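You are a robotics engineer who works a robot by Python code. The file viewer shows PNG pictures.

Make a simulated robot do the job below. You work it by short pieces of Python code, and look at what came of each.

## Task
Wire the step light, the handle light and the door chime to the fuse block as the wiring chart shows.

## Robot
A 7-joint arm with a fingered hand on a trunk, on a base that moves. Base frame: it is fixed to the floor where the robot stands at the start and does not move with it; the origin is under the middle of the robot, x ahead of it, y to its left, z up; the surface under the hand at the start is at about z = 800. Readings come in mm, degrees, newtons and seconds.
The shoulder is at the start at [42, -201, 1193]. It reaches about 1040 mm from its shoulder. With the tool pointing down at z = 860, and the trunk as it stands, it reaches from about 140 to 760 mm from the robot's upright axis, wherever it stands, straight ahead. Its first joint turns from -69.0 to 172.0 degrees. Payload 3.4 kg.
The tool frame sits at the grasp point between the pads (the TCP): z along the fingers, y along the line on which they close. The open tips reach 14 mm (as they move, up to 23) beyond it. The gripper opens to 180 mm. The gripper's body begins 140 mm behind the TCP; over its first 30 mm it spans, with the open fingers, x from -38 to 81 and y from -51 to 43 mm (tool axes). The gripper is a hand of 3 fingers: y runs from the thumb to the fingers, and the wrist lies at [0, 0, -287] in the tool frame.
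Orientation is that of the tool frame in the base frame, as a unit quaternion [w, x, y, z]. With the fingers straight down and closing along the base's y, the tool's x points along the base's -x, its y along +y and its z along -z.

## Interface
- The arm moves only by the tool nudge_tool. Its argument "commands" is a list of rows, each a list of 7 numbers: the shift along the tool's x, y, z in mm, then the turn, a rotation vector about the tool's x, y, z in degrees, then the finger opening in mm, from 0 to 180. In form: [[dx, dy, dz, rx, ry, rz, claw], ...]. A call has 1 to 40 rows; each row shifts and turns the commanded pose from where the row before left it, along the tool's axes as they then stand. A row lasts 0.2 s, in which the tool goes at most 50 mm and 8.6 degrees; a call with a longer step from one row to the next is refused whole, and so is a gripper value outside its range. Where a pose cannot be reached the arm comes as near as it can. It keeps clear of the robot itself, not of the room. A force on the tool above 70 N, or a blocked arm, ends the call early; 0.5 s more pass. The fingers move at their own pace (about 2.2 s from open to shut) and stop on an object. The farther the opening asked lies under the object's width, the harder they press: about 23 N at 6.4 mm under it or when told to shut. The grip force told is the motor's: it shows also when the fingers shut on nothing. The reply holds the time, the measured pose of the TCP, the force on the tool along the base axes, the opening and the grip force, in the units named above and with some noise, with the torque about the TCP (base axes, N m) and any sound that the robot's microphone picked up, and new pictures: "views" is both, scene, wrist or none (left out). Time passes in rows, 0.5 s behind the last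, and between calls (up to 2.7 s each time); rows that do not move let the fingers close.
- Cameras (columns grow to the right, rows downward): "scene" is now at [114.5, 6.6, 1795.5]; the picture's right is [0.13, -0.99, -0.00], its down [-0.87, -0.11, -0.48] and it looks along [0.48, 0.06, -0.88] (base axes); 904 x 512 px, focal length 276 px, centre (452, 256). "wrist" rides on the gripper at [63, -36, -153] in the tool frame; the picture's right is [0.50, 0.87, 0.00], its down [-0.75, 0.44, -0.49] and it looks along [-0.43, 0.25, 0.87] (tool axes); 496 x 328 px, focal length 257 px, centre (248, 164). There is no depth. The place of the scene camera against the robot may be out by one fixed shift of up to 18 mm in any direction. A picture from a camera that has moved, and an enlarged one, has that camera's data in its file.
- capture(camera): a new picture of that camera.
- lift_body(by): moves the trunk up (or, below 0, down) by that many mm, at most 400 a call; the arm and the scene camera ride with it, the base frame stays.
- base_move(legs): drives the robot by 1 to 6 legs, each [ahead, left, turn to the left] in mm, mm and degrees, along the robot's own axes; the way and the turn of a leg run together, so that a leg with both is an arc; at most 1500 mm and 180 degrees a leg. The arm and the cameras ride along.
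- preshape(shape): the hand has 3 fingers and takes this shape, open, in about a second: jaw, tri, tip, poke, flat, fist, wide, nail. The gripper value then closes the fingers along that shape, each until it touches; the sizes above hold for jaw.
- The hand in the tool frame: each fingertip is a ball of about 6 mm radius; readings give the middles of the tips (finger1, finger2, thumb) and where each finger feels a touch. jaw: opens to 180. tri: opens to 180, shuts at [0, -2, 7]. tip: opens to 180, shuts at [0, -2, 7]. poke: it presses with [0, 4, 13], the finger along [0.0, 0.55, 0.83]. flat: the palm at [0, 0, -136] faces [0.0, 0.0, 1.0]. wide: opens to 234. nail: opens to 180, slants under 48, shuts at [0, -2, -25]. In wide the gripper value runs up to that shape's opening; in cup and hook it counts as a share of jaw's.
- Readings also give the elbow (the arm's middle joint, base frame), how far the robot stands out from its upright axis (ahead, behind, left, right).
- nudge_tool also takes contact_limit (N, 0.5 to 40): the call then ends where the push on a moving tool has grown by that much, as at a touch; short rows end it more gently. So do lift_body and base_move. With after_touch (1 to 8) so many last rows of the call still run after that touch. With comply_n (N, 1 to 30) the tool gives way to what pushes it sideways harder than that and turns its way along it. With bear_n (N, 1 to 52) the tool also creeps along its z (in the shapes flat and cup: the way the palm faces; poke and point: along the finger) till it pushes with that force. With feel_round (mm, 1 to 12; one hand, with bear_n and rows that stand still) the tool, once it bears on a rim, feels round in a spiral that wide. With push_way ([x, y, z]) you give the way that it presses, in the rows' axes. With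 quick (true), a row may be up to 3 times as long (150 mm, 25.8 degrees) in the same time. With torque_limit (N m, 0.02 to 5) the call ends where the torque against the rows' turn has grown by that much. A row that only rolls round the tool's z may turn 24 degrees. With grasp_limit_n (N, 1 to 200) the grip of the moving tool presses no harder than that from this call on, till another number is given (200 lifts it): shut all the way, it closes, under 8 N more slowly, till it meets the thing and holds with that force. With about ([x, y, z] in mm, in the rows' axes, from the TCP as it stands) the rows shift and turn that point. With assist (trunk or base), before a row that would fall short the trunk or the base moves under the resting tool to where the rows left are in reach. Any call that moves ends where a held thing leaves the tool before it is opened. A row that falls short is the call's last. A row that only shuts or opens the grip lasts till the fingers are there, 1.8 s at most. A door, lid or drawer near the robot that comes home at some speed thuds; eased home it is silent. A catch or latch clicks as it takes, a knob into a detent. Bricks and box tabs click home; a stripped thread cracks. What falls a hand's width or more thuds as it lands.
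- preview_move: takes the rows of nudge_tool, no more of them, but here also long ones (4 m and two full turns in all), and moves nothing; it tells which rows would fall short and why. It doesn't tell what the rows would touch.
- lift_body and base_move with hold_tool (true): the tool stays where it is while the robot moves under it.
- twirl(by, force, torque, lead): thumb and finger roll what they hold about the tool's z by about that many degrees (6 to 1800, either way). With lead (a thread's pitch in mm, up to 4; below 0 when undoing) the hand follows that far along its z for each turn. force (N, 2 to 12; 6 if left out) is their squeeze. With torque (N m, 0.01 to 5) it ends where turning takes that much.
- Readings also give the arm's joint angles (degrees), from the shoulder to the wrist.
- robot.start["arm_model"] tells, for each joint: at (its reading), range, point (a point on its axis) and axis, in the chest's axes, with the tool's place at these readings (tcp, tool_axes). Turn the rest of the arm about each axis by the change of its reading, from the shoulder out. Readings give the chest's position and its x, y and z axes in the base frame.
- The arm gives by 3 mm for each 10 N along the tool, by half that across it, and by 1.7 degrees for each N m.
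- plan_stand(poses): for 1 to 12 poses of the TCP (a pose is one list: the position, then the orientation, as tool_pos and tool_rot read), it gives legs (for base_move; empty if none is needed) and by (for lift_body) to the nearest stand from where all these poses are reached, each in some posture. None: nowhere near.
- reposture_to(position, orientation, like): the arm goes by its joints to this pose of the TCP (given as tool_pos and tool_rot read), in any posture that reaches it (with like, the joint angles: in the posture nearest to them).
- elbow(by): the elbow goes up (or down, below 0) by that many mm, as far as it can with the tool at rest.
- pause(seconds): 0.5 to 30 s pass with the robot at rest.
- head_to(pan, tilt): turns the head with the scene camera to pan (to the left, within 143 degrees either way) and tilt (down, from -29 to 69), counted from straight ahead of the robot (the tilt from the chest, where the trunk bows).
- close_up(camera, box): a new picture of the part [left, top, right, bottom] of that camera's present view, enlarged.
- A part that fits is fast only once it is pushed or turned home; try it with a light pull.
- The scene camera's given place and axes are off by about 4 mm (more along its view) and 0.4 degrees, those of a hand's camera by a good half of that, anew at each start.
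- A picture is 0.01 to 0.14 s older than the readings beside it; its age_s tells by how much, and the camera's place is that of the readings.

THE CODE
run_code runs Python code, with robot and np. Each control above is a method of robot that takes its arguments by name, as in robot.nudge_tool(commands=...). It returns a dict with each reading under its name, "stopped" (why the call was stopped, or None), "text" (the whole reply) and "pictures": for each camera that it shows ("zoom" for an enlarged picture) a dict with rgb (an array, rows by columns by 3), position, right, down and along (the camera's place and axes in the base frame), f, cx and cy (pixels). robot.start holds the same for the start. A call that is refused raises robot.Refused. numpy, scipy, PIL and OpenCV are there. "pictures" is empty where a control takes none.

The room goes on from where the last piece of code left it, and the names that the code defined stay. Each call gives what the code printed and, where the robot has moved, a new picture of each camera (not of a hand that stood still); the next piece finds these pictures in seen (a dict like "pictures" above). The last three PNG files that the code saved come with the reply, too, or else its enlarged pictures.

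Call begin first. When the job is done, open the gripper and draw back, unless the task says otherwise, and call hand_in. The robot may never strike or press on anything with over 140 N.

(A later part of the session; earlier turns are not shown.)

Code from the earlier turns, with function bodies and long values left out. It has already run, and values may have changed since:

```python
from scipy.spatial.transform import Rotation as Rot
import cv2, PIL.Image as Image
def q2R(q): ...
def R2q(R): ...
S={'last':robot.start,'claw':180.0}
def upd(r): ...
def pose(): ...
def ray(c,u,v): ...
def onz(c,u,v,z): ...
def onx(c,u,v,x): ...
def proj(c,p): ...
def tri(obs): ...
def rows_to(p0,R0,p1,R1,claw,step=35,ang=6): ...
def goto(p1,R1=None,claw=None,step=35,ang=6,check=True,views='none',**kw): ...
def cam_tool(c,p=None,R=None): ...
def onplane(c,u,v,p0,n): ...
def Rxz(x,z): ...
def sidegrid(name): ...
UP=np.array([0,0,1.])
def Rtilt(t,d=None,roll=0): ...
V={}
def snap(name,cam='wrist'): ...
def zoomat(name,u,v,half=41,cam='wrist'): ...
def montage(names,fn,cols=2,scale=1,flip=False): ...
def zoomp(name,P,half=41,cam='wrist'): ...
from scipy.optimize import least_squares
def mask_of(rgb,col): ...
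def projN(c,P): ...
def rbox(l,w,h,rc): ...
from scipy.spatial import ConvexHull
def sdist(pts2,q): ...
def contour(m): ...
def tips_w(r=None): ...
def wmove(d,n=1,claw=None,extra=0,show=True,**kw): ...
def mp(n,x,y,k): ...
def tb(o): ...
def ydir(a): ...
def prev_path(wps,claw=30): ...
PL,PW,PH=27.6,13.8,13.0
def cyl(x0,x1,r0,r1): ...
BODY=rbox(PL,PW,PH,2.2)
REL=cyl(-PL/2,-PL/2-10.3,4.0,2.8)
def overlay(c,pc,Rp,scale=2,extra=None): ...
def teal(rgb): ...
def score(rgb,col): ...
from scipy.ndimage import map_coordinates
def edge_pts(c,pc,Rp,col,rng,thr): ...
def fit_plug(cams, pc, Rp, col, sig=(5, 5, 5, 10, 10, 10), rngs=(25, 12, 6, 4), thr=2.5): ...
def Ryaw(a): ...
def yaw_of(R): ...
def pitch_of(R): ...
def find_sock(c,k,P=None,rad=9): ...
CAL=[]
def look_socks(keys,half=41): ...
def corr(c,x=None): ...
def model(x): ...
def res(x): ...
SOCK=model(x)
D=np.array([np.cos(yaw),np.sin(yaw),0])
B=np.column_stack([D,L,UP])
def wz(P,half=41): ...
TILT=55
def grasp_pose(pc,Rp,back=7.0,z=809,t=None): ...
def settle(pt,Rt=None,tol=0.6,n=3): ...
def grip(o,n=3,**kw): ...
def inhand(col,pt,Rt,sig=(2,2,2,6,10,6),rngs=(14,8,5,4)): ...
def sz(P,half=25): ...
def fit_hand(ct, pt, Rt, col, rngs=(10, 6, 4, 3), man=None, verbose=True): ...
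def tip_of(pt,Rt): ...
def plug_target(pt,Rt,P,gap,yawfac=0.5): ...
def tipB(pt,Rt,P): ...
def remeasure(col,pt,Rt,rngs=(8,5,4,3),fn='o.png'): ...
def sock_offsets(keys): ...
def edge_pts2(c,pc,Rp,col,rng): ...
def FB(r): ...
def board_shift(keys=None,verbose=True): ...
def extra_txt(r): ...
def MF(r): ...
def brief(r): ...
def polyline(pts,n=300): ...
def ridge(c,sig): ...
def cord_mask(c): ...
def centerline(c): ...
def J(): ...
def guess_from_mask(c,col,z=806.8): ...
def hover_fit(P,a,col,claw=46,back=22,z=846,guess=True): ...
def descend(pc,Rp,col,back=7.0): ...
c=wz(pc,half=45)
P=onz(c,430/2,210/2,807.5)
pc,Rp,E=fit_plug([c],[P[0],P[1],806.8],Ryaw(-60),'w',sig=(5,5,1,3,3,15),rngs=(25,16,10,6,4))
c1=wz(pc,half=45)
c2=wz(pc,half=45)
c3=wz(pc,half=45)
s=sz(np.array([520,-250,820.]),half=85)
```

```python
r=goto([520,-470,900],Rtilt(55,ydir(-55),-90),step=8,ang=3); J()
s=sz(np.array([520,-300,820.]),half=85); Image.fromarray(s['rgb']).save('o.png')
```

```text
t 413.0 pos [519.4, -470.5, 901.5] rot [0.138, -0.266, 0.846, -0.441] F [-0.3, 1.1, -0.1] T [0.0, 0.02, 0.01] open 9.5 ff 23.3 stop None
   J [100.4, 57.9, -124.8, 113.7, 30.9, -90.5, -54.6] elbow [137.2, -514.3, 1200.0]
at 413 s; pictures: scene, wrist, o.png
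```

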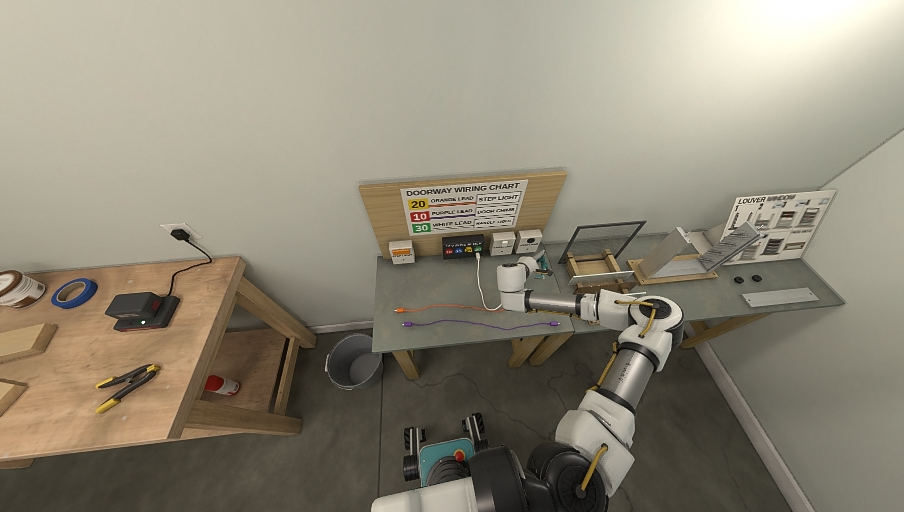

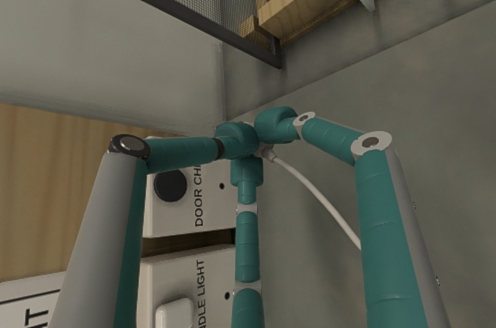

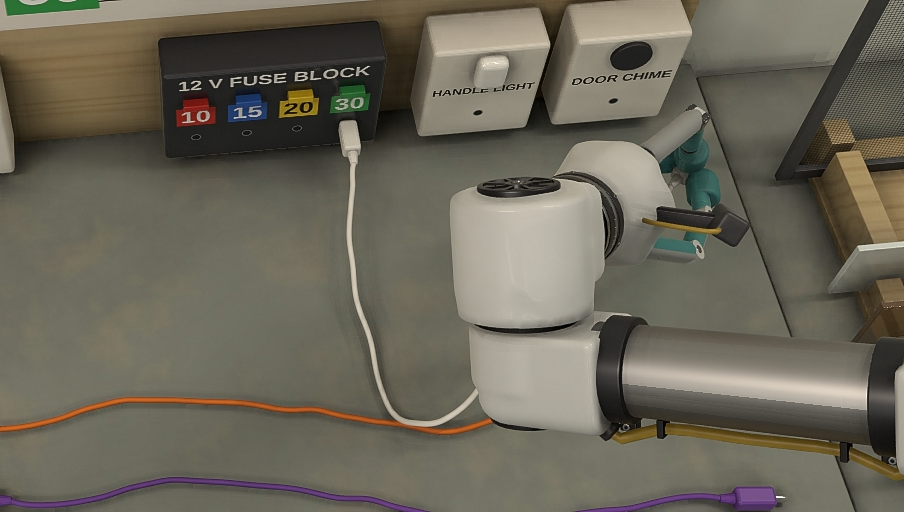

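```python
r=goto([565,-490,870],Rtilt(57,ydir(-50),-90),step=6,ang=3); J()
r=goto([565,-490,835],step=6)
s=sz(np.array([520,-350,820.]),half=85); Image.fromarray(s['rgb']).save('o.png')
```

```text
t 415.6 pos [567.0, -489.5, 868.1] rot [0.163, -0.302, 0.825, -0.449] F [-0.1, -0.3, -0.7] T [0.02, 0.01, 0.0] open 8.7 ff 23.1 stop None
   J [94.3, 56.7, -123.0, 104.0, 23.8, -80.7, -58.2] elbow [145.5, -507.7, 1175.2]
t 417.2 pos [565.5, -491.6, 835.9] rot [0.163, -0.302, 0.825, -0.449] F [-0.2, -0.3, -0.2] T [0.0, -0.01, 0.04] open 7.9 ff 22.9 stop None
at 417 s; pictures: scene, wrist, o.png
```

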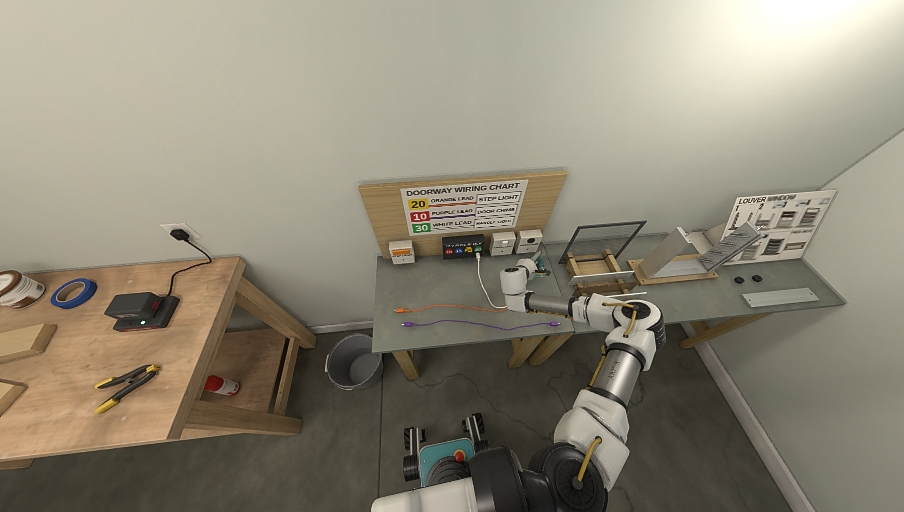

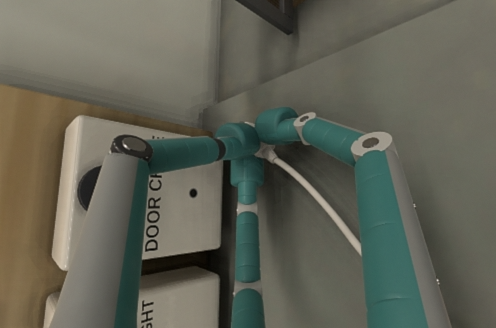

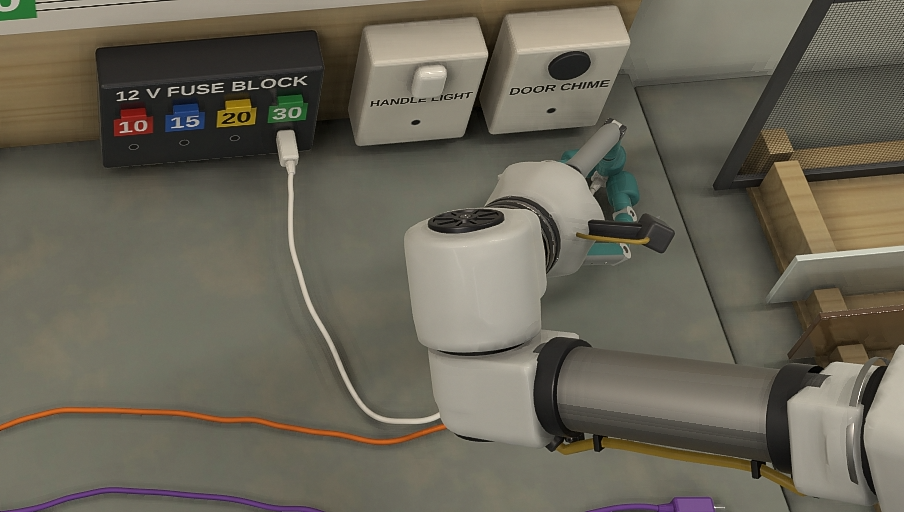

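```python
r=wmove([0,0,-16],n=16,contact_limit=2); print(r['fingertips'],r.get('touch'))
c1=wz(np.array([570,-495,807.]),half=60)
grip(18); grip(28)
c2=wz(np.array([570,-495,807.]),half=60)
r=wmove([0,0,30],n=6)
montage([c1['rgb'],c2['rgb']],'o.png',scale=1.5)
```

```text
t 420.7 pos [563.5, -491.2, 820.4] rot [0.163, -0.302, 0.825, -0.449] F [-0.7, -0.3, -0.1] T [0.01, -0.01, 0.02] open 7.7 ff 22.7 stop None
[[11.3, 4.1, 6.7], [-9.7, 3.7, 6.8], [0.7, 1.3, 2.9]] [[7.6, 4.4, 6.0], [-7.1, 3.0, 6.6], [0.0, 3.2, 5.8]]
t 422.4 pos [563.5, -491.1, 820.4] rot [0.163, -0.302, 0.825, -0.449] F [0.4, -0.3, -0.2] T [0.02, 0.04, 0.02] open 18.9 ff 0.0 stop None
   tips [[12.9, 8.2, 7.3], [-12.8, 6.6, 6.9], [0.1, -15.2, 7.2]] touch None
t 423.4 pos [563.5, -491.1, 820.4] rot [0.163, -0.302, 0.825, -0.449] F [0.6, 0.5, -0.9] T [-0.02, 0.0, -0.02] open 28.7 ff 0.1 stop None
   tips [[16.4, 9.8, 7.8], [-17.1, 10.1, 6.3], [-0.3, -20.6, 6.4]] touch None
t 425.2 pos [563.6, -492.3, 848.9] rot [0.163, -0.302, 0.826, -0.448] F [-0.3, 0.3, 0.1] T [-0.05, -0.01, -0.02] open 28.7 ff 0.1 stop None
at 425 s; pictures: scene, wrist, o.png
```

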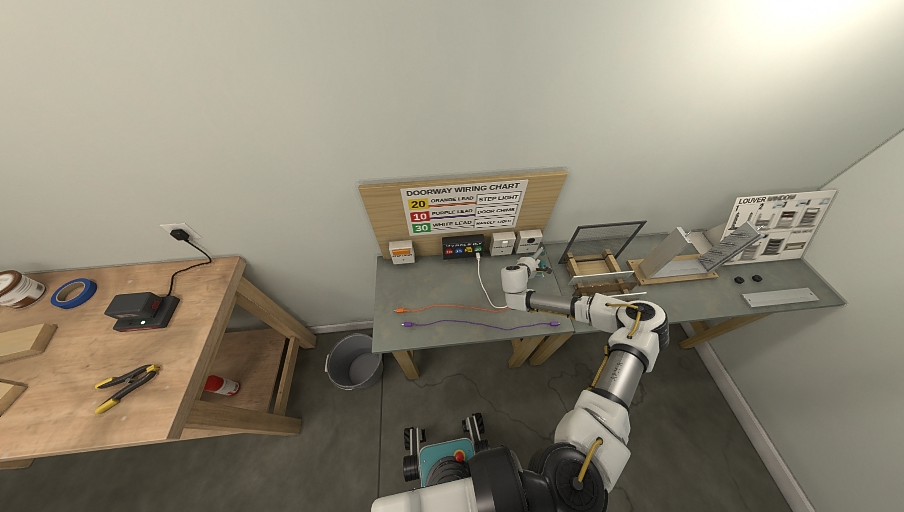

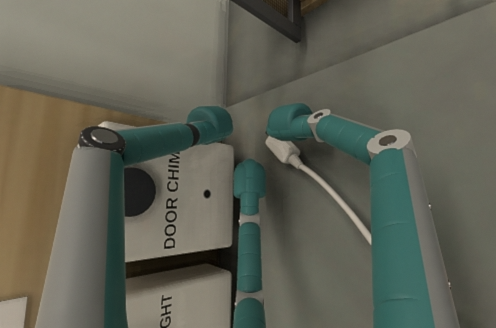

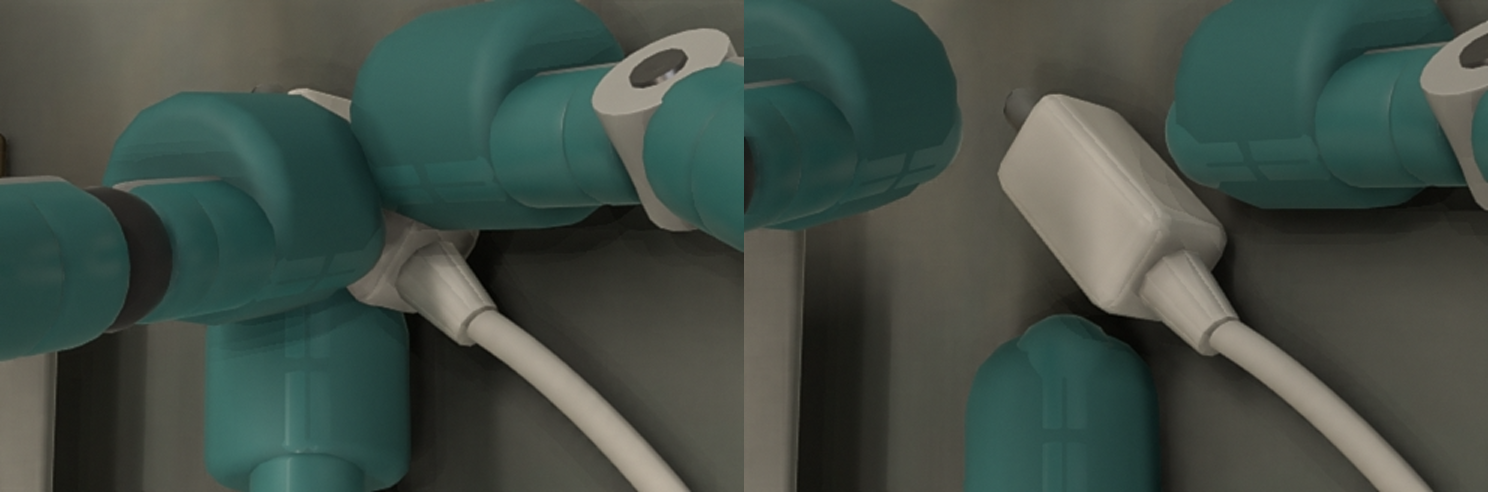

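```python
r=goto([520,-440,930],step=15)
r=goto([500,-150,950],Rtilt(55,ydir(0),-90),claw=46,step=25,ang=5); J()
s=sz(np.array([520,-400,820.]),half=70); Image.fromarray(s['rgb']).save('o2.png')
r=goto([450,50,900],Rtilt(55,ydir(83),-90),step=20,ang=4); J()
pc,Rp=hover_fit([452.3,94.1],83,'o')
```

```text
t 427.3 pos [520.2, -439.7, 930.8] rot [0.163, -0.302, 0.825, -0.449] F [0.0, 0.3, 0.3] T [-0.01, -0.01, 0.02] open 28.9 ff 0.0 stop None
t 430.3 pos [500.2, -149.1, 952.8] rot [-0.328, 0.627, -0.625, 0.329] F [-0.3, 0.3, 0.4] T [0.0, 0.03, 0.02] open 46.7 ff 0.0 stop None
   J [99.5, 51.9, -120.7, 135.5, 14.6, -75.4, -75.2] elbow [169.4, -486.8, 1199.9]
t 435.1 pos [451.6, 50.7, 896.7] rot [-0.458, 0.886, -0.058, 0.03] F [0.4, 0.3, -0.3] T [-0.02, 0.02, -0.02] open 46.7 ff 0.1 stop None
   J [107.6, 38.6, -138.4, 103.3, 11.5, 19.1, -113.6] elbow [220.5, -424.4, 1247.1]
t 436.7 pos [447.3, 72.4, 845.8] rot [-0.464, 0.884, -0.055, 0.026] F [0.0, 0.3, 0.4] T [0.02, 0.03, 0.0] open 46.7 ff 0.0 stop None
   J [98.2, 36.7, -133.5, 99.7, 10.7, 16.7, -116.9] elbow [232.8, -412.9, 1197.0]
fit dx [ 0.22  7.87 -0.   -0.    0.    0.71] n [93] med px 0.78
[453.95  92.13 806.8 ] 83.71019679617707
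at 437 s; pictures: scene, wrist, o2.png, o.png
```

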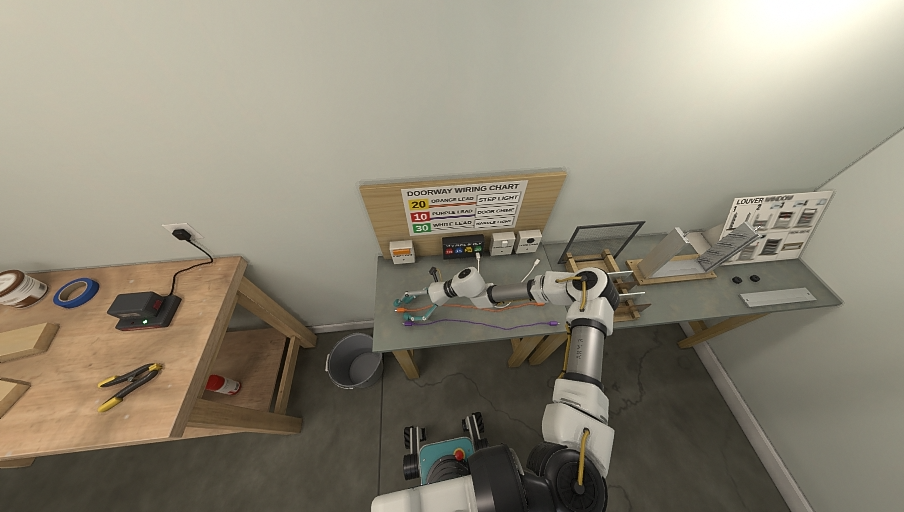

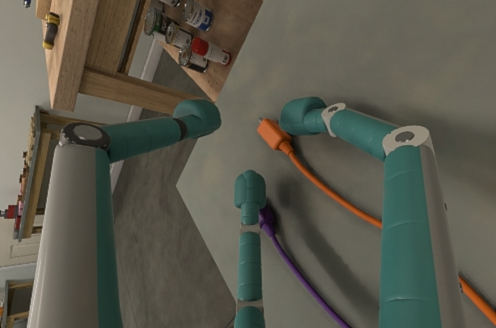

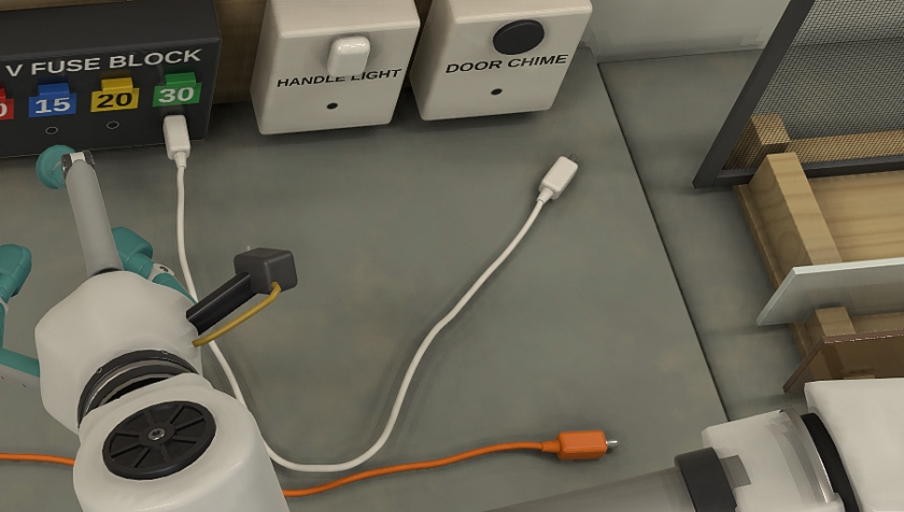

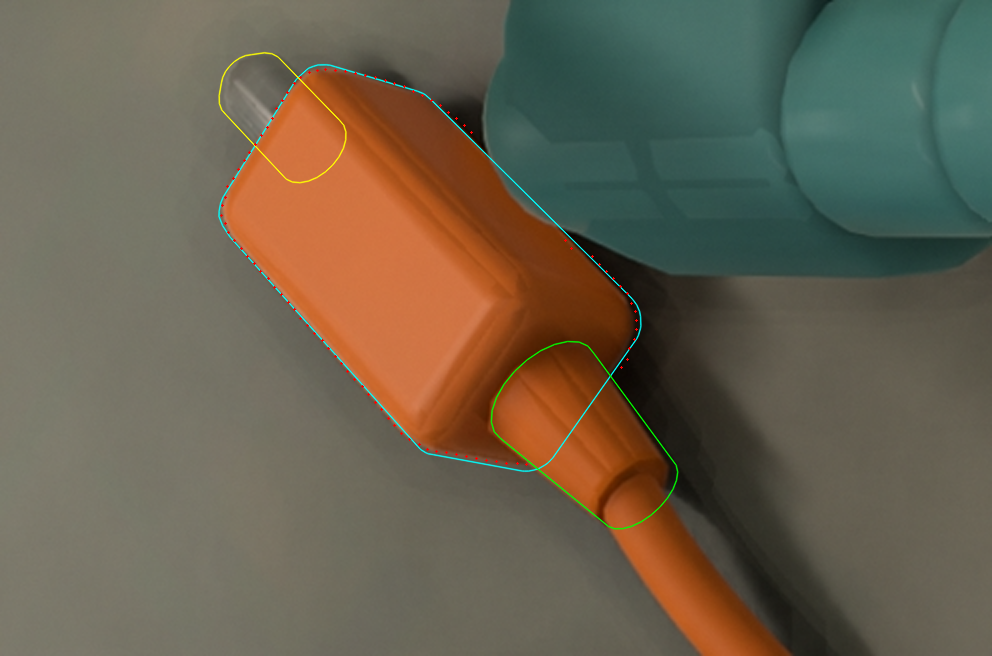

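```python
pc,Rp=descend(pc,Rp,'o',back=7.5)
```

```text
t 438.1 pos [453.3, 84.6, 832.5] rot [-0.46, 0.886, -0.047, 0.025] F [0.6, 0.8, -0.2] T [-0.01, -0.01, 0.02] open 28.6 ff 0.0 stop None
t 439.4 pos [453.0, 82.4, 830.7] rot [-0.46, 0.886, -0.051, 0.026] F [-0.4, -0.7, 0.2] T [0.01, 0.0, 0.0] open 28.0 ff 0.1 stop None
t 442.9 pos [453.4, 83.8, 818.7] rot [-0.46, 0.886, -0.052, 0.026] F [-0.3, 0.8, 1.8] T [-0.01, -0.02, 0.0] open 27.9 ff 0.1 stop stopped in row 15: the force on the tool changed by as much as was asked; the commanded pose now lies on the row's line, as far along as the tool got
[[23.9, 17.7, 8.3], [-24.2, 18.1, 7.9], None]
fit dx [-0.72 -1.01 -0.   -0.    0.   -0.42] n [92] med px 0.6
[453.23  91.12 806.8 ] 83.28601882289048
tips in plug frame [[ -7.51 -18.8   -0.16]
 [ -7.47  15.6   -0.52]
 [ 10.07  -0.93  24.53]]
at 443 s; pictures: scene, wrist, o.png
```

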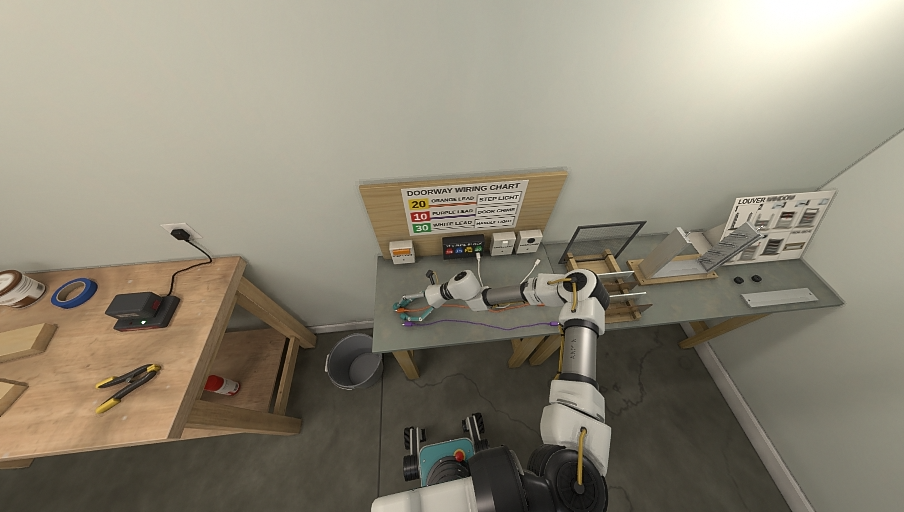

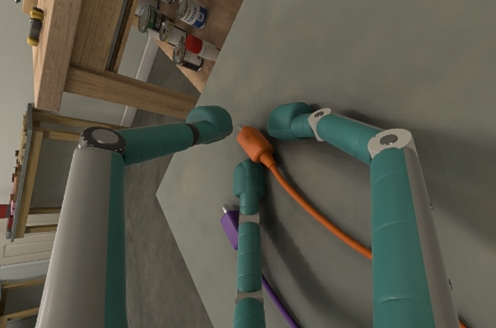

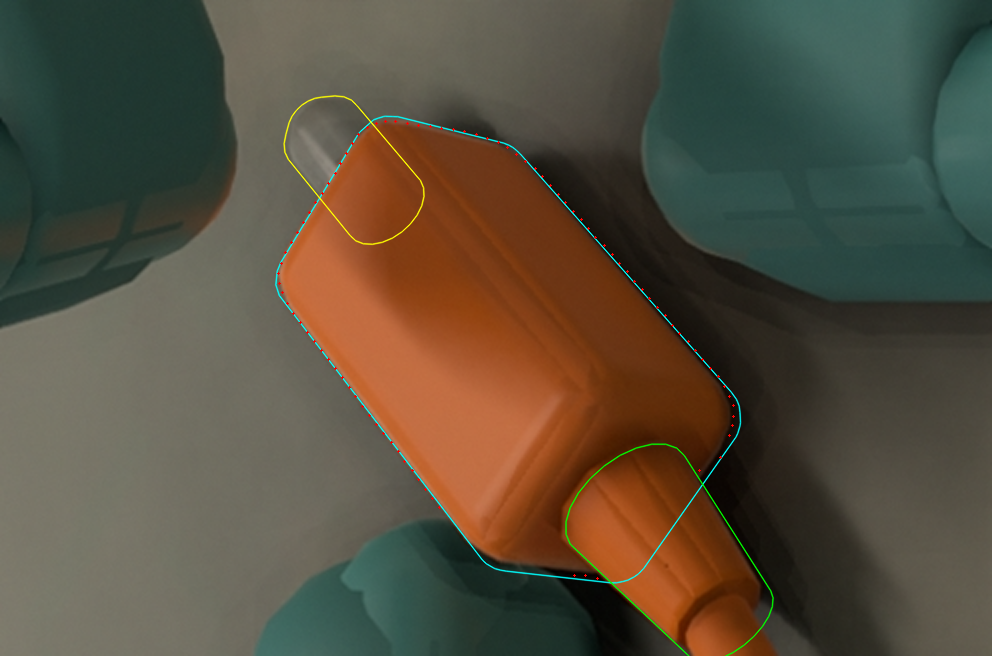

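```python
def score(rgb,col):
    f=cv2.GaussianBlur(rgb.astype(np.float32),(0,0),1.0); r,g,b=f[...,0],f[...,1],f[...,2]
    if col=='o': return (r-g)*1.5+(r-b)*0.5
    if col=='p': return ((b-g)+(r-g))*1.5
    return r*0.5+(r-g)*3
import inspect
def edge_pts2(c,pc,Rp,col,rng):
    rgb=c['rgb']; f=cv2.GaussianBlur(rgb.astype(np.float32),(0,0),0.9); r_,g_,b_=f[...,0],f[...,1],f[...,2]
    sc=np.log(r_+25)*100 if col=='w' else score(rgb,col)*0.7
    tl=teal(rgb); H,W=sc.shape; parts=[projN(c,M@Rp.T+pc) for M in (BODY,REL)]; outs=[]
    cord=projN(c,cyl(-PL/2-10.3,-PL/2-25,2.4,2.4)@Rp.T+pc)
    for ip,pts in enumerate(parts):
        vi=ConvexHull(pts).vertices; vi=np.r_[vi,vi[0]]; hv2=pts[vi]; X3=(BODY,REL)[ip][vi]
        seg=np.linalg.norm(np.diff(hv2,axis=0),axis=1); s=np.r_[0,np.cumsum(seg)]; out=[]
        for t in np.arange(0,s[-1],3.0):
            i=min(np.searchsorted(s,t,side='right')-1,len(seg)-1); w=(t-s[i])/seg[i]; q=hv2[i]+(hv2[i+1]-hv2[i])*w; X=X3[i]+(X3[i+1]-X3[i])*w
            e=(hv2[i+1]-hv2[i])/seg[i]; n=np.array([e[1],-e[0]])
            if sdist(parts[1-ip],q[None])[0]<3 or sdist(cord,q[None])[0]<3: continue
            k=np.arange(-rng,rng+.01,0.5); Q=q+k[:,None]*n
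            if Q[:,0].min()<8 or Q[:,1].min()<8 or Q[:,0].max()>W-9 or Q[:,1].max()>H-9: continue
            g=-np.gradient(map_coordinates(sc,[Q[:,1]-.5,Q[:,0]-.5],order=1),0.5); j=np.argmax(g)
            qi=Q[j]-3*n; qo=Q[j]+4*n
            if tl[int(qi[1]),int(qi[0])]: continue
            if tl[int(qo[1]),int(qo[0])] and not(X[1]>0 and X[0]<-3): continue
            if g[j]>2.5 and 0<j<len(k)-1: out.append(Q[j])
        outs.append(np.array(out).reshape(-1,2))
    return outs
def close_on(pc,Rp,col):
    grip(20); wmove([0,0,-0.8],n=1); grip(12); r=grip(6.5)
    p,R=pose(); pt=R.T@(pc-p)+[0,1,1.5]; pt[0]=0
    t=np.radians(TILT); Rn=Rxz([0,-np.cos(t),np.sin(t)],[0,-np.sin(t),-np.cos(t)])
    r=wmove([0,0,40],n=8,extra=1); print(r['fingertips'],r.get('touch'))
    return remeasure(col,pt,Rn@Rot.from_euler('y',4,degrees=True).as_matrix(),rngs=(16,12,10,8,6,4,3))
pt,Rt=close_on(pc,Rp,'o')
```

```text
t 444.3 pos [453.5, 83.8, 818.4] rot [-0.46, 0.886, -0.052, 0.026] F [-0.2, 0.7, -0.2] T [0.0, 0.0, -0.02] open 20.9 ff 0.1 stop None
   tips [[15.1, 8.7, 7.6], [-15.3, 9.4, 7.3], [-0.2, -17.2, 7.3]] touch None
t 445.1 pos [453.8, 83.5, 817.3] rot [-0.461, 0.886, -0.051, 0.026] F [-0.1, -0.5, 0.8] T [0.0, -0.01, -0.03] open 20.8 ff 0.0 stop None
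t 446.3 pos [453.9, 83.9, 817.3] rot [-0.46, 0.886, -0.051, 0.026] F [1.0, -1.2, 0.0] T [-0.02, -0.02, 0.02] open 17.8 ff 20.2 stop None
   tips [[9.5, 2.6, 5.5], [-11.2, 3.8, 5.2], [-0.4, -5.5, 2.5]] touch [[8.0, 2.8, 4.7], [-7.3, 2.4, 5.0], [1.0, -2.2, 4.4]]
t 447.1 pos [453.9, 83.9, 817.3] rot [-0.46, 0.886, -0.051, 0.026] F [0.1, 0.1, 0.0] T [0.0, 0.03, 0.0] open 16.8 ff 22.8 stop None
   tips [[9.5, 2.6, 5.5], [-10.6, 2.6, 4.9], [-0.4, -5.5, 2.5]] touch [[6.8, 3.3, 4.3], [-7.0, 3.4, 4.3], [-0.1, -1.5, 5.1]]
t 449.1 pos [452.8, 82.8, 856.8] rot [-0.46, 0.886, -0.051, 0.026] F [-0.7, 0.1, -0.3] T [0.02, 0.01, 0.02] open 16.0 ff 23.3 stop None
[[9.8, 4.1, 4.7], [-9.7, 4.3, 5.7], [0.2, -4.4, 3.3]] [[6.2, 3.7, 6.0], [-7.6, 3.9, 5.2], [0.2, -1.7, 5.0]]
in hand [-0.12  3.09 15.8 ] roll,pitch-down,yaw [-2.88  7.19  0.88] n [68, 29] med px 0.51 pin tip [-0.4  -7.64 36.15]
   world yaw-D 88.1 pitch -7.3
at 449 s; pictures: scene, wrist, o.png
```

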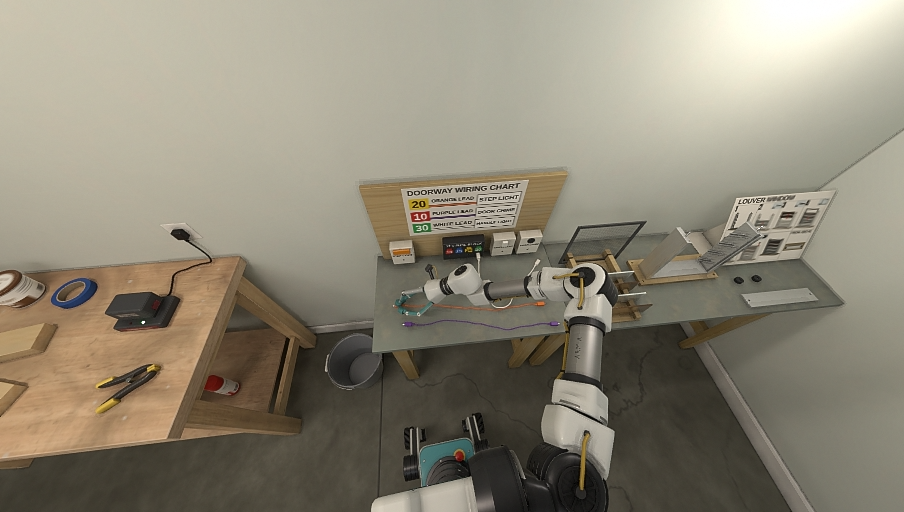

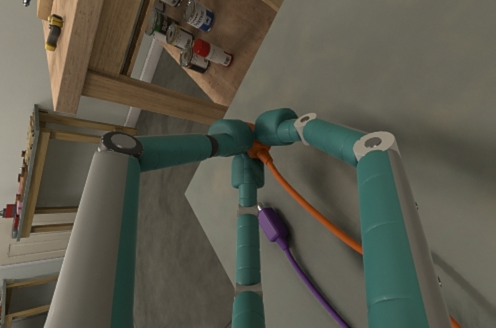

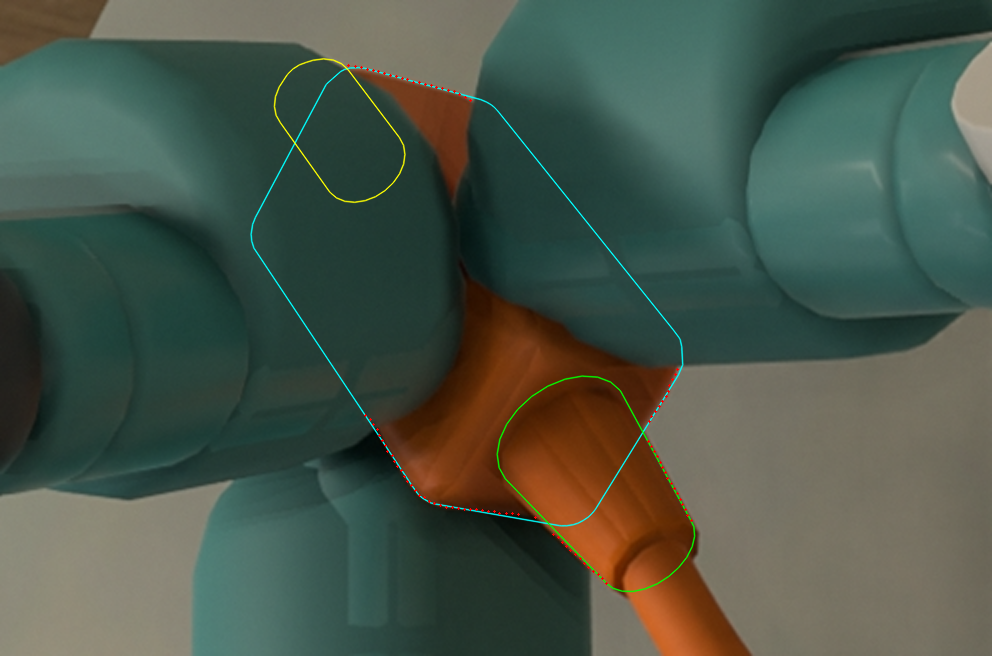

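```python
r=goto([480,80,875],Rtilt(58,ydir(60),-90),step=10,ang=3); J()
r=goto([520,70,875],Rtilt(60,ydir(30),-90),step=10,ang=3); J()
r=goto([565,66,868],Rtilt(62,D,-90),step=10,ang=3); J()
pt,Rt=remeasure('o',pt,Rt,rngs=(12,10,8,6,4,3))
pg,Rg=plug_target(pt,Rt,SOCK['step'],25); print(pg)
r=goto(pg,Rg,step=8,ang=2); settle(pg,Rg,n=1); J()
pt,Rt=remeasure('o',pt,Rt); sh=board_shift(); print(tipB(pt,Rt,SOCK['step']+B@sh))
```

```text
t 451.2 pos [480.5, 80.0, 874.0] rot [-0.469, 0.845, -0.223, 0.125] F [-0.3, -0.2, 0.3] T [0.0, -0.02, 0.01] open 15.0 ff 23.3 stop None
   J [87.6, 42.6, -116.6, 112.5, 9.4, -14.4, -110.3] elbow [209.2, -440.4, 1140.4]
t 453.9 pos [520.3, 71.0, 877.9] rot [-0.433, 0.75, -0.434, 0.248] F [0.1, -0.5, -0.9] T [-0.02, 0.0, 0.02] open 14.2 ff 22.8 stop None
   J [73.2, 35.8, -103.2, 116.1, -0.4, -53.6, -94.1] elbow [213.5, -399.4, 1067.8]
t 456.8 pos [563.7, 66.5, 867.0] rot [0.352, -0.583, 0.626, -0.38] F [-0.5, -0.4, -1.0] T [-0.01, -0.01, 0.0] open 14.2 ff 22.8 stop None
   J [67.2, 15.2, -98.2, 100.7, -1.0, -89.4, -80.2] elbow [245.5, -271.9, 1014.9]
in hand [ 1.05  4.71 17.53] roll,pitch-down,yaw [-2.92  6.94  0.53] n [67, 29] med px 0.50 pin tip [ 0.91 -6.11 37.82]
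   world yaw-D 0.2 pitch 0.4
[598.16  64.33 854.85]
t 458.2 pos [596.5, 64.0, 856.4] rot [0.35, -0.584, 0.629, -0.376] F [0.7, -0.3, 0.0] T [0.0, -0.03, 0.03] open 14.2 ff 23.0 stop None
t 458.7 pos [600.1, 64.7, 853.2] rot [0.35, -0.584, 0.629, -0.376] F [-0.6, -0.1, -0.3] T [0.01, -0.02, 0.0] open 14.2 ff 22.8 stop None
   J [67.6, 14.2, -97.7, 93.8, 0.1, -83.4, -80.6] elbow [248.1, -264.5, 1016.3]
in hand [ 0.99  3.49 18.85] roll,pitch-down,yaw [-3.45  7.3   0.75] n [67, 29] med px 0.50 pin tip [ 0.78 -7.19 39.22]
   world yaw-D 0.3 pitch -0.5
board shift [ 1.01 -0.74  1.14] sd [2.41 0.86 1.57] ['step'] res [0. 0.]
[-22.38   1.35  -2.59]
at 459 s; pictures: scene, wrist, o.png
```

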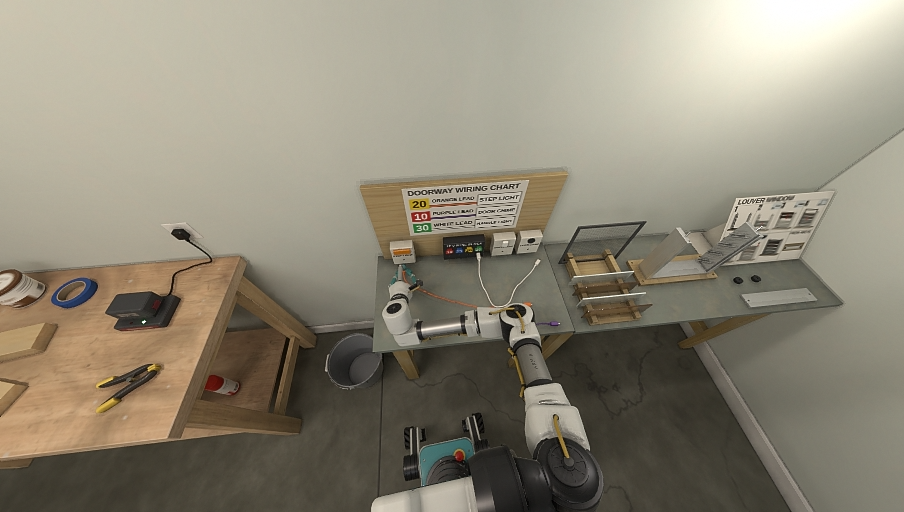

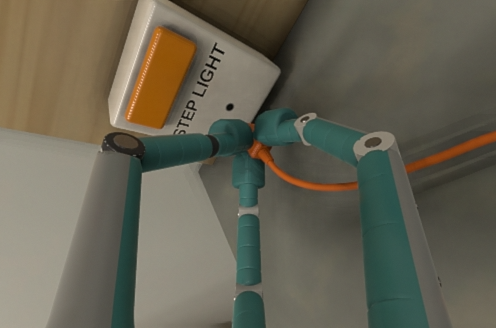

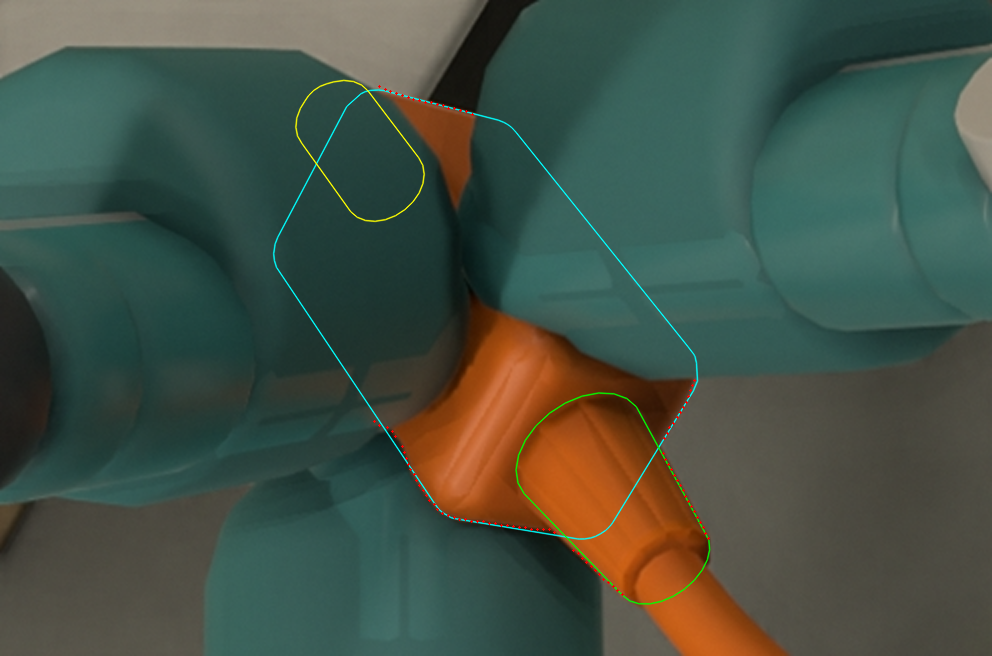

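```python
_c=[cam_tool(c,*c['pose']) for k,c,uv in CAL]
CP=np.mean([c['position'] for c in _c],0); CR=Rot.from_matrix([np.column_stack([c['right'],c['down'],c['along']]) for c in _c]).mean().as_matrix(); print(CP,np.std([c['position'] for c in _c],0))
def pose_from_cam(c):
    Rc_=Rot.from_matrix(np.column_stack([c['right'],c['down'],c['along']])).as_matrix(); R=Rc_@CR.T
    return np.array(c['position'])-R@CP,R
_corr=corr
def corr(c,x=None):
    c=dict(c); c['pose']=pose_from_cam(c); return _corr(c,x)
def socks_tool(keys):
    # sightings of sockets, as cameras in the tool frame
    c0=corr(robot.capture(camera='wrist')['pictures']['wrist']); tl=teal(c0['rgb']); ob=[]
    for k in keys:
        u,v=proj(c0,SOCK[k])
        if (SOCK[k]-c0['position'])@c0['along']<50 or not(8<u<488 and 8<v<320) or tl[int(v),int(u)]: continue
        z=corr(zoomat('tmp2',u,v,41)); uv,q,Wp=find_sock(z,k,rad=7)
        if q>0.7: ob.append((k,z,uv))
    return ob
def rel(col,pt,Rt,key,rngs=(10,8,5,4,3),fn='o.png',keys=None):
    pt,Rt=remeasure(col,pt,Rt,rngs=rngs,fn=fn); ob=socks_tool(keys or list(SOCK))
    p,R=pose_from_cam(V['tmp'])
    if ob:
        def res(x): return np.r_[np.concatenate([(proj(cam_tool(z,*z['pose']),R.T@(SOCK[k]+B@x-p))-uv)/0.7 for k,z,uv in ob]),x/[1.0,1.5,1.5]]
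        f=least_squares(res,np.zeros(3)); sh=f.x
    else: sh=np.zeros(3)
    e=B.T@(p+R@tip_of(pt,Rt)-SOCK[key])-sh
    print('   sockets',[k for k,_,_ in ob],'shift',sh,'TIP-HOLE',e); return pt,Rt,e
pt,Rt,e=rel('o',pt,Rt,'step')
r=wmove(B@(np.array([-14,0,0])-e),n=4,extra=2)
pt,Rt,e=rel('o',pt,Rt,'step')
```

```text
[  63.75  -36.44 -152.6 ] [0.49 0.72 0.96]
in hand [ 0.53  4.43 17.54] roll,pitch-down,yaw [-4.71  9.23  1.52] n [67, 28] med px 0.52 pin tip [ 0.08 -5.55 38.26]
   world yaw-D 0.9 pitch -2.5
   sockets ['step'] shift [ 0.55 -0.9   1.43] TIP-HOLE [-22.64   1.29  -3.34]
t 459.9 pos [609.1, 62.2, 857.1] rot [0.35, -0.584, 0.629, -0.376] F [0.3, 1.2, 0.2] T [0.01, 0.01, 0.02] open 14.2 ff 23.6 stop None
in hand [ 0.24  4.47 18.09] roll,pitch-down,yaw [-3.67  8.13  1.13] n [67, 28] med px 0.53 pin tip [-0.11 -5.92 38.61]
   world yaw-D 0.6 pitch -1.4
   sockets ['step'] shift [ 0.38 -0.95  0.73] TIP-HOLE [-14.92   0.44   0.74]
at 460 s; pictures: scene, wrist, o.png
```

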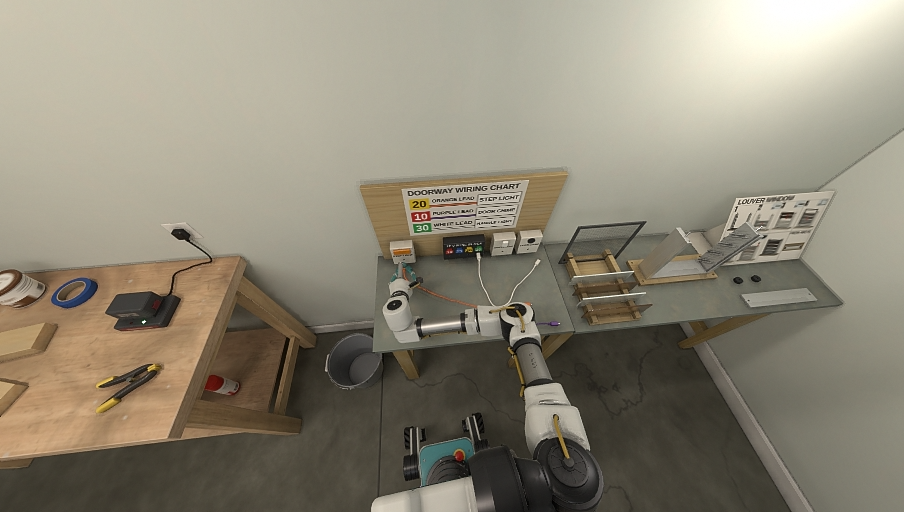

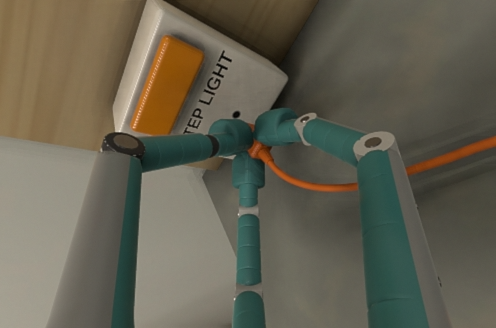

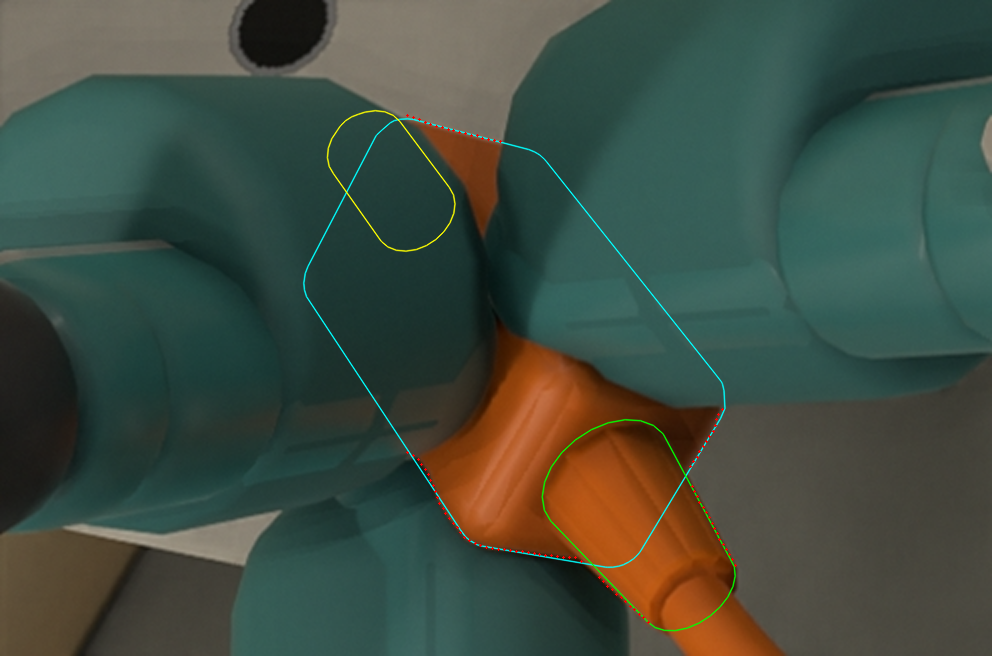

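```python
def heard(r): return [l for l in r['text'].split('\n') if l.startswith('heard')]
def push_in(e,key,pt,Rt,fmax=13):
    p0=pose()[0]; dep=lambda: (B.T@(pose()[0]-p0)+e).round(1)
    r=wmove(B@np.array([-e[0]-5,-e[1],-e[2]]),n=5,extra=1,show=False); print('near',dep())
    r=wmove(D*10,n=14,contact_limit=3,show=False); print('touch',dep(),FB(r),r['stopped'] is not None,heard(r))
    snapd=bool(heard(r))
    for i in range(16):
        r=wmove(D*1.5,n=2,extra=3,show=False); print(i,dep(),MF(r),r['opening'],heard(r)); snapd|=bool(heard(r))
        if MF(r)[0]<-(14 if snapd else fmax): break
    return snapd
ok=push_in(e,'step',pt,Rt); print(ok)
pt_,Rt_,e_=rel('o',pt,Rt,'step')
```

```text
near [-4.1  0.1 -0.5]
touch [ 1.  -0.4 -0.7] [-0.3  1.1 -0.9] True []
0 [ 3.5 -0.4 -0.1] [-2.6  0.1 -0.7] 13.7 []
1 [ 4.  -0.  -0.6] [-4.8  0.1  0.2] 13.8 []
2 [4.8 0.2 0. ] [-6.1 -0.   0.5] 13.8 []
3 [6.3 1.4 0.6] [-7.9 -0.7  0.2] 13.8 []
4 [6.1 0.4 0.5] [-9.8 -0.4  0.5] 13.8 []
5 [6.5 0.4 0.7] [-11.   -0.4   0.5] 13.8 []
6 [8.7 0.8 1.1] [-12.7  -0.5   0.8] 13.9 []
7 [10.5  1.5 -0.3] [-11.   -0.5   1. ] 13.9 ['heard: snap']
8 [10.9  1.4  0. ] [-12.9  -0.5   0.2] 13.9 []
9 [11.9  0.7  1. ] [-15.   -1.2  -0.1] 13.9 []
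True
in hand [ 0.61  6.9  16.54] roll,pitch-down,yaw [-3.82  9.7   0.88] n [70, 21] med px 0.53 pin tip [ 0.38 -2.92 37.33]
   world yaw-D 0.2 pitch -3.3
   sockets [] shift [0. 0. 0.] TIP-HOLE [10.16  0.49 -1.65]
at 476 s; pictures: scene, wrist, o.png
```

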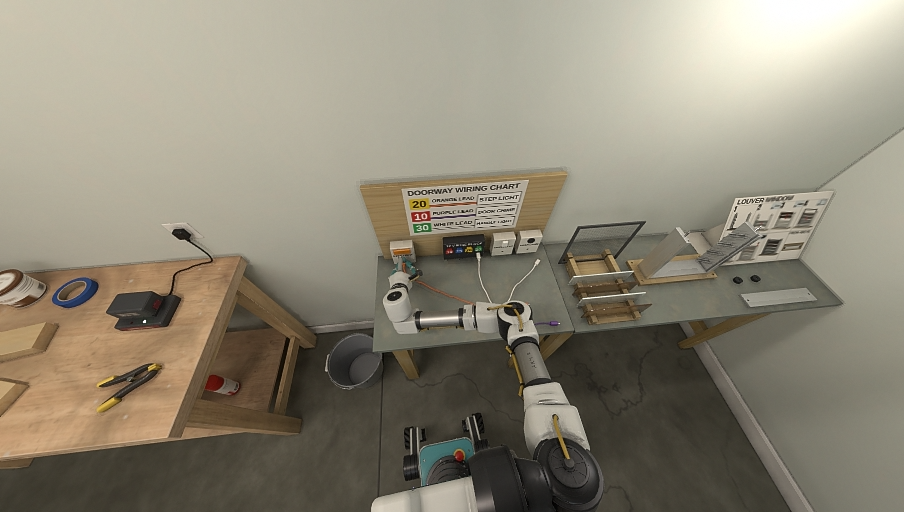

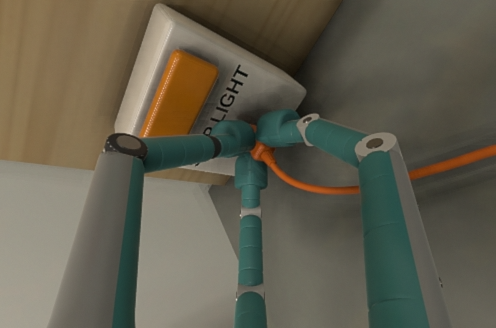

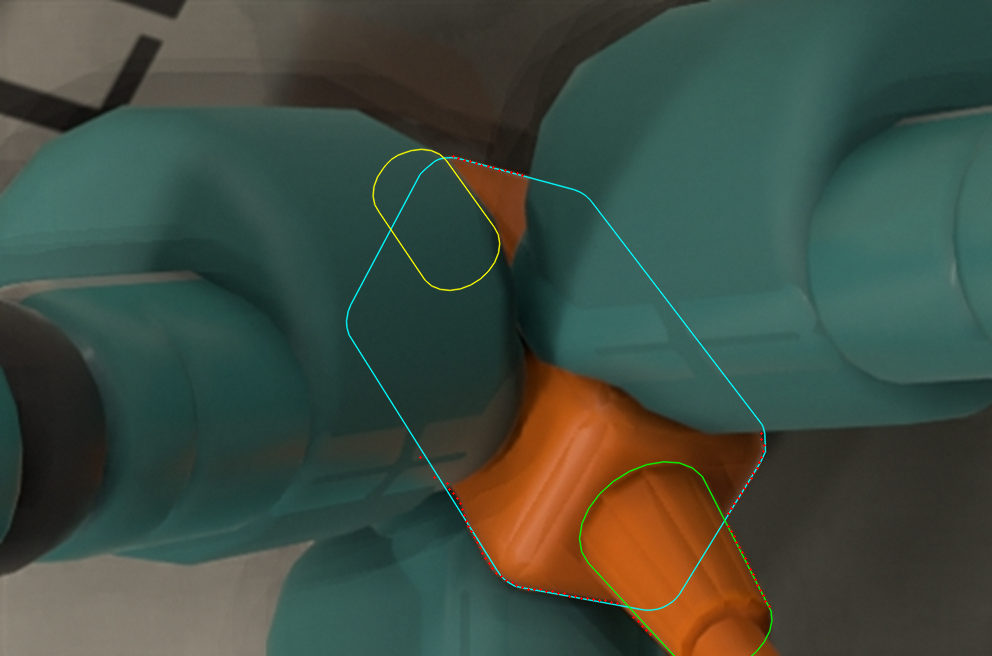

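```python
def pull_release(key,col):
    r=S['last']
    for i in range(14):
        F=MF(r); r=wmove(-D*(2.5 if F[0]<-2.5 else 1.0)+B@np.array([0,F[1],F[2]])*0.25,n=2,extra=3,show=False)
        if heard(r): print(heard(r))
        if MF(r)[0]>2.5: break
    print('pull',i,MF(r),r['tool_pos'])
    for i in range(3):
        F=MF(r)
        if np.linalg.norm(F)<1: break
        r=wmove(B@(F*0.5),n=2,extra=3,show=False)
    print('neutral',MF(r))
    grip(18); grip(28)
    r=wmove(-D*10+UP*14,n=6,contact_limit=3)
    r=wmove(-D*25+UP*25,n=5,contact_limit=3)
    grip(46,n=2)
    c=wz(SOCK[key]-D*15,half=50)
    pc,Rp,E=fit_plug([c],SOCK[key]-D*PL/2,B,col,sig=(3,1,1,5,3,3),rngs=(14,8,6,4))
    print('front face rel hole',B.T@(pc+Rp[:,0]*PL/2-SOCK[key]),'pitch',pitch_of(Rp))
    Image.fromarray(cv2.resize(c['rgb'],None,fx=2,fy=2,interpolation=cv2.INTER_CUBIC)).save('o.png')
pull_release('step','o')
```

```text
pull 4 [ 3.8  1.7 -1. ] [634.2, 58.9, 854.5]
neutral [-0.1 -0.4  0.2]
t 484.2 pos [634.8, 59.6, 854.3] rot [0.35, -0.584, 0.628, -0.377] F [-0.1, 0.9, 0.6] T [0.03, 0.02, 0.0] open 18.4 ff 0.0 stop None
   tips [[12.1, 5.0, 5.8], [-12.0, 6.7, 5.2], [0.4, -5.3, 4.2]] touch [[7.2, 5.7, 6.0], [-7.3, 7.3, 4.8], None]
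t 485.1 pos [635.0, 60.2, 855.3] rot [0.35, -0.584, 0.628, -0.377] F [-0.3, -0.1, -0.6] T [0.02, 0.0, 0.0] open 28.1 ff 0.0 stop None
   tips [[17.5, 9.8, 6.8], [-18.5, 10.3, 6.6], [0.1, -20.7, 7.4]] touch None
t 486.8 pos [622.3, 61.2, 868.3] rot [0.35, -0.584, 0.628, -0.377] F [-0.8, -0.4, -0.3] T [-0.04, 0.0, 0.0] open 28.1 ff 0.1 stop None
t 488.6 pos [598.7, 61.9, 893.5] rot [0.35, -0.584, 0.628, -0.377] F [-0.1, 0.5, 0.0] T [0.02, 0.0, -0.02] open 28.1 ff 0.1 stop None
t 489.6 pos [598.6, 62.1, 893.6] rot [0.35, -0.584, 0.628, -0.377] F [-0.1, -0.3, 0.7] T [-0.01, -0.03, 0.0] open 45.6 ff 0.1 stop None
   tips [[25.4, 14.7, 8.4], [-26.0, 14.9, 6.8], [0.1, -28.8, 6.9]] touch None
fit dx [ 0.26 -1.04  0.09 -3.63 -1.01  1.42] n [86] med px 0.32
front face rel hole [ 0.33 -0.67  0.32] pitch 0.9682192199015149
at 490 s; pictures: scene, wrist, o.png
```

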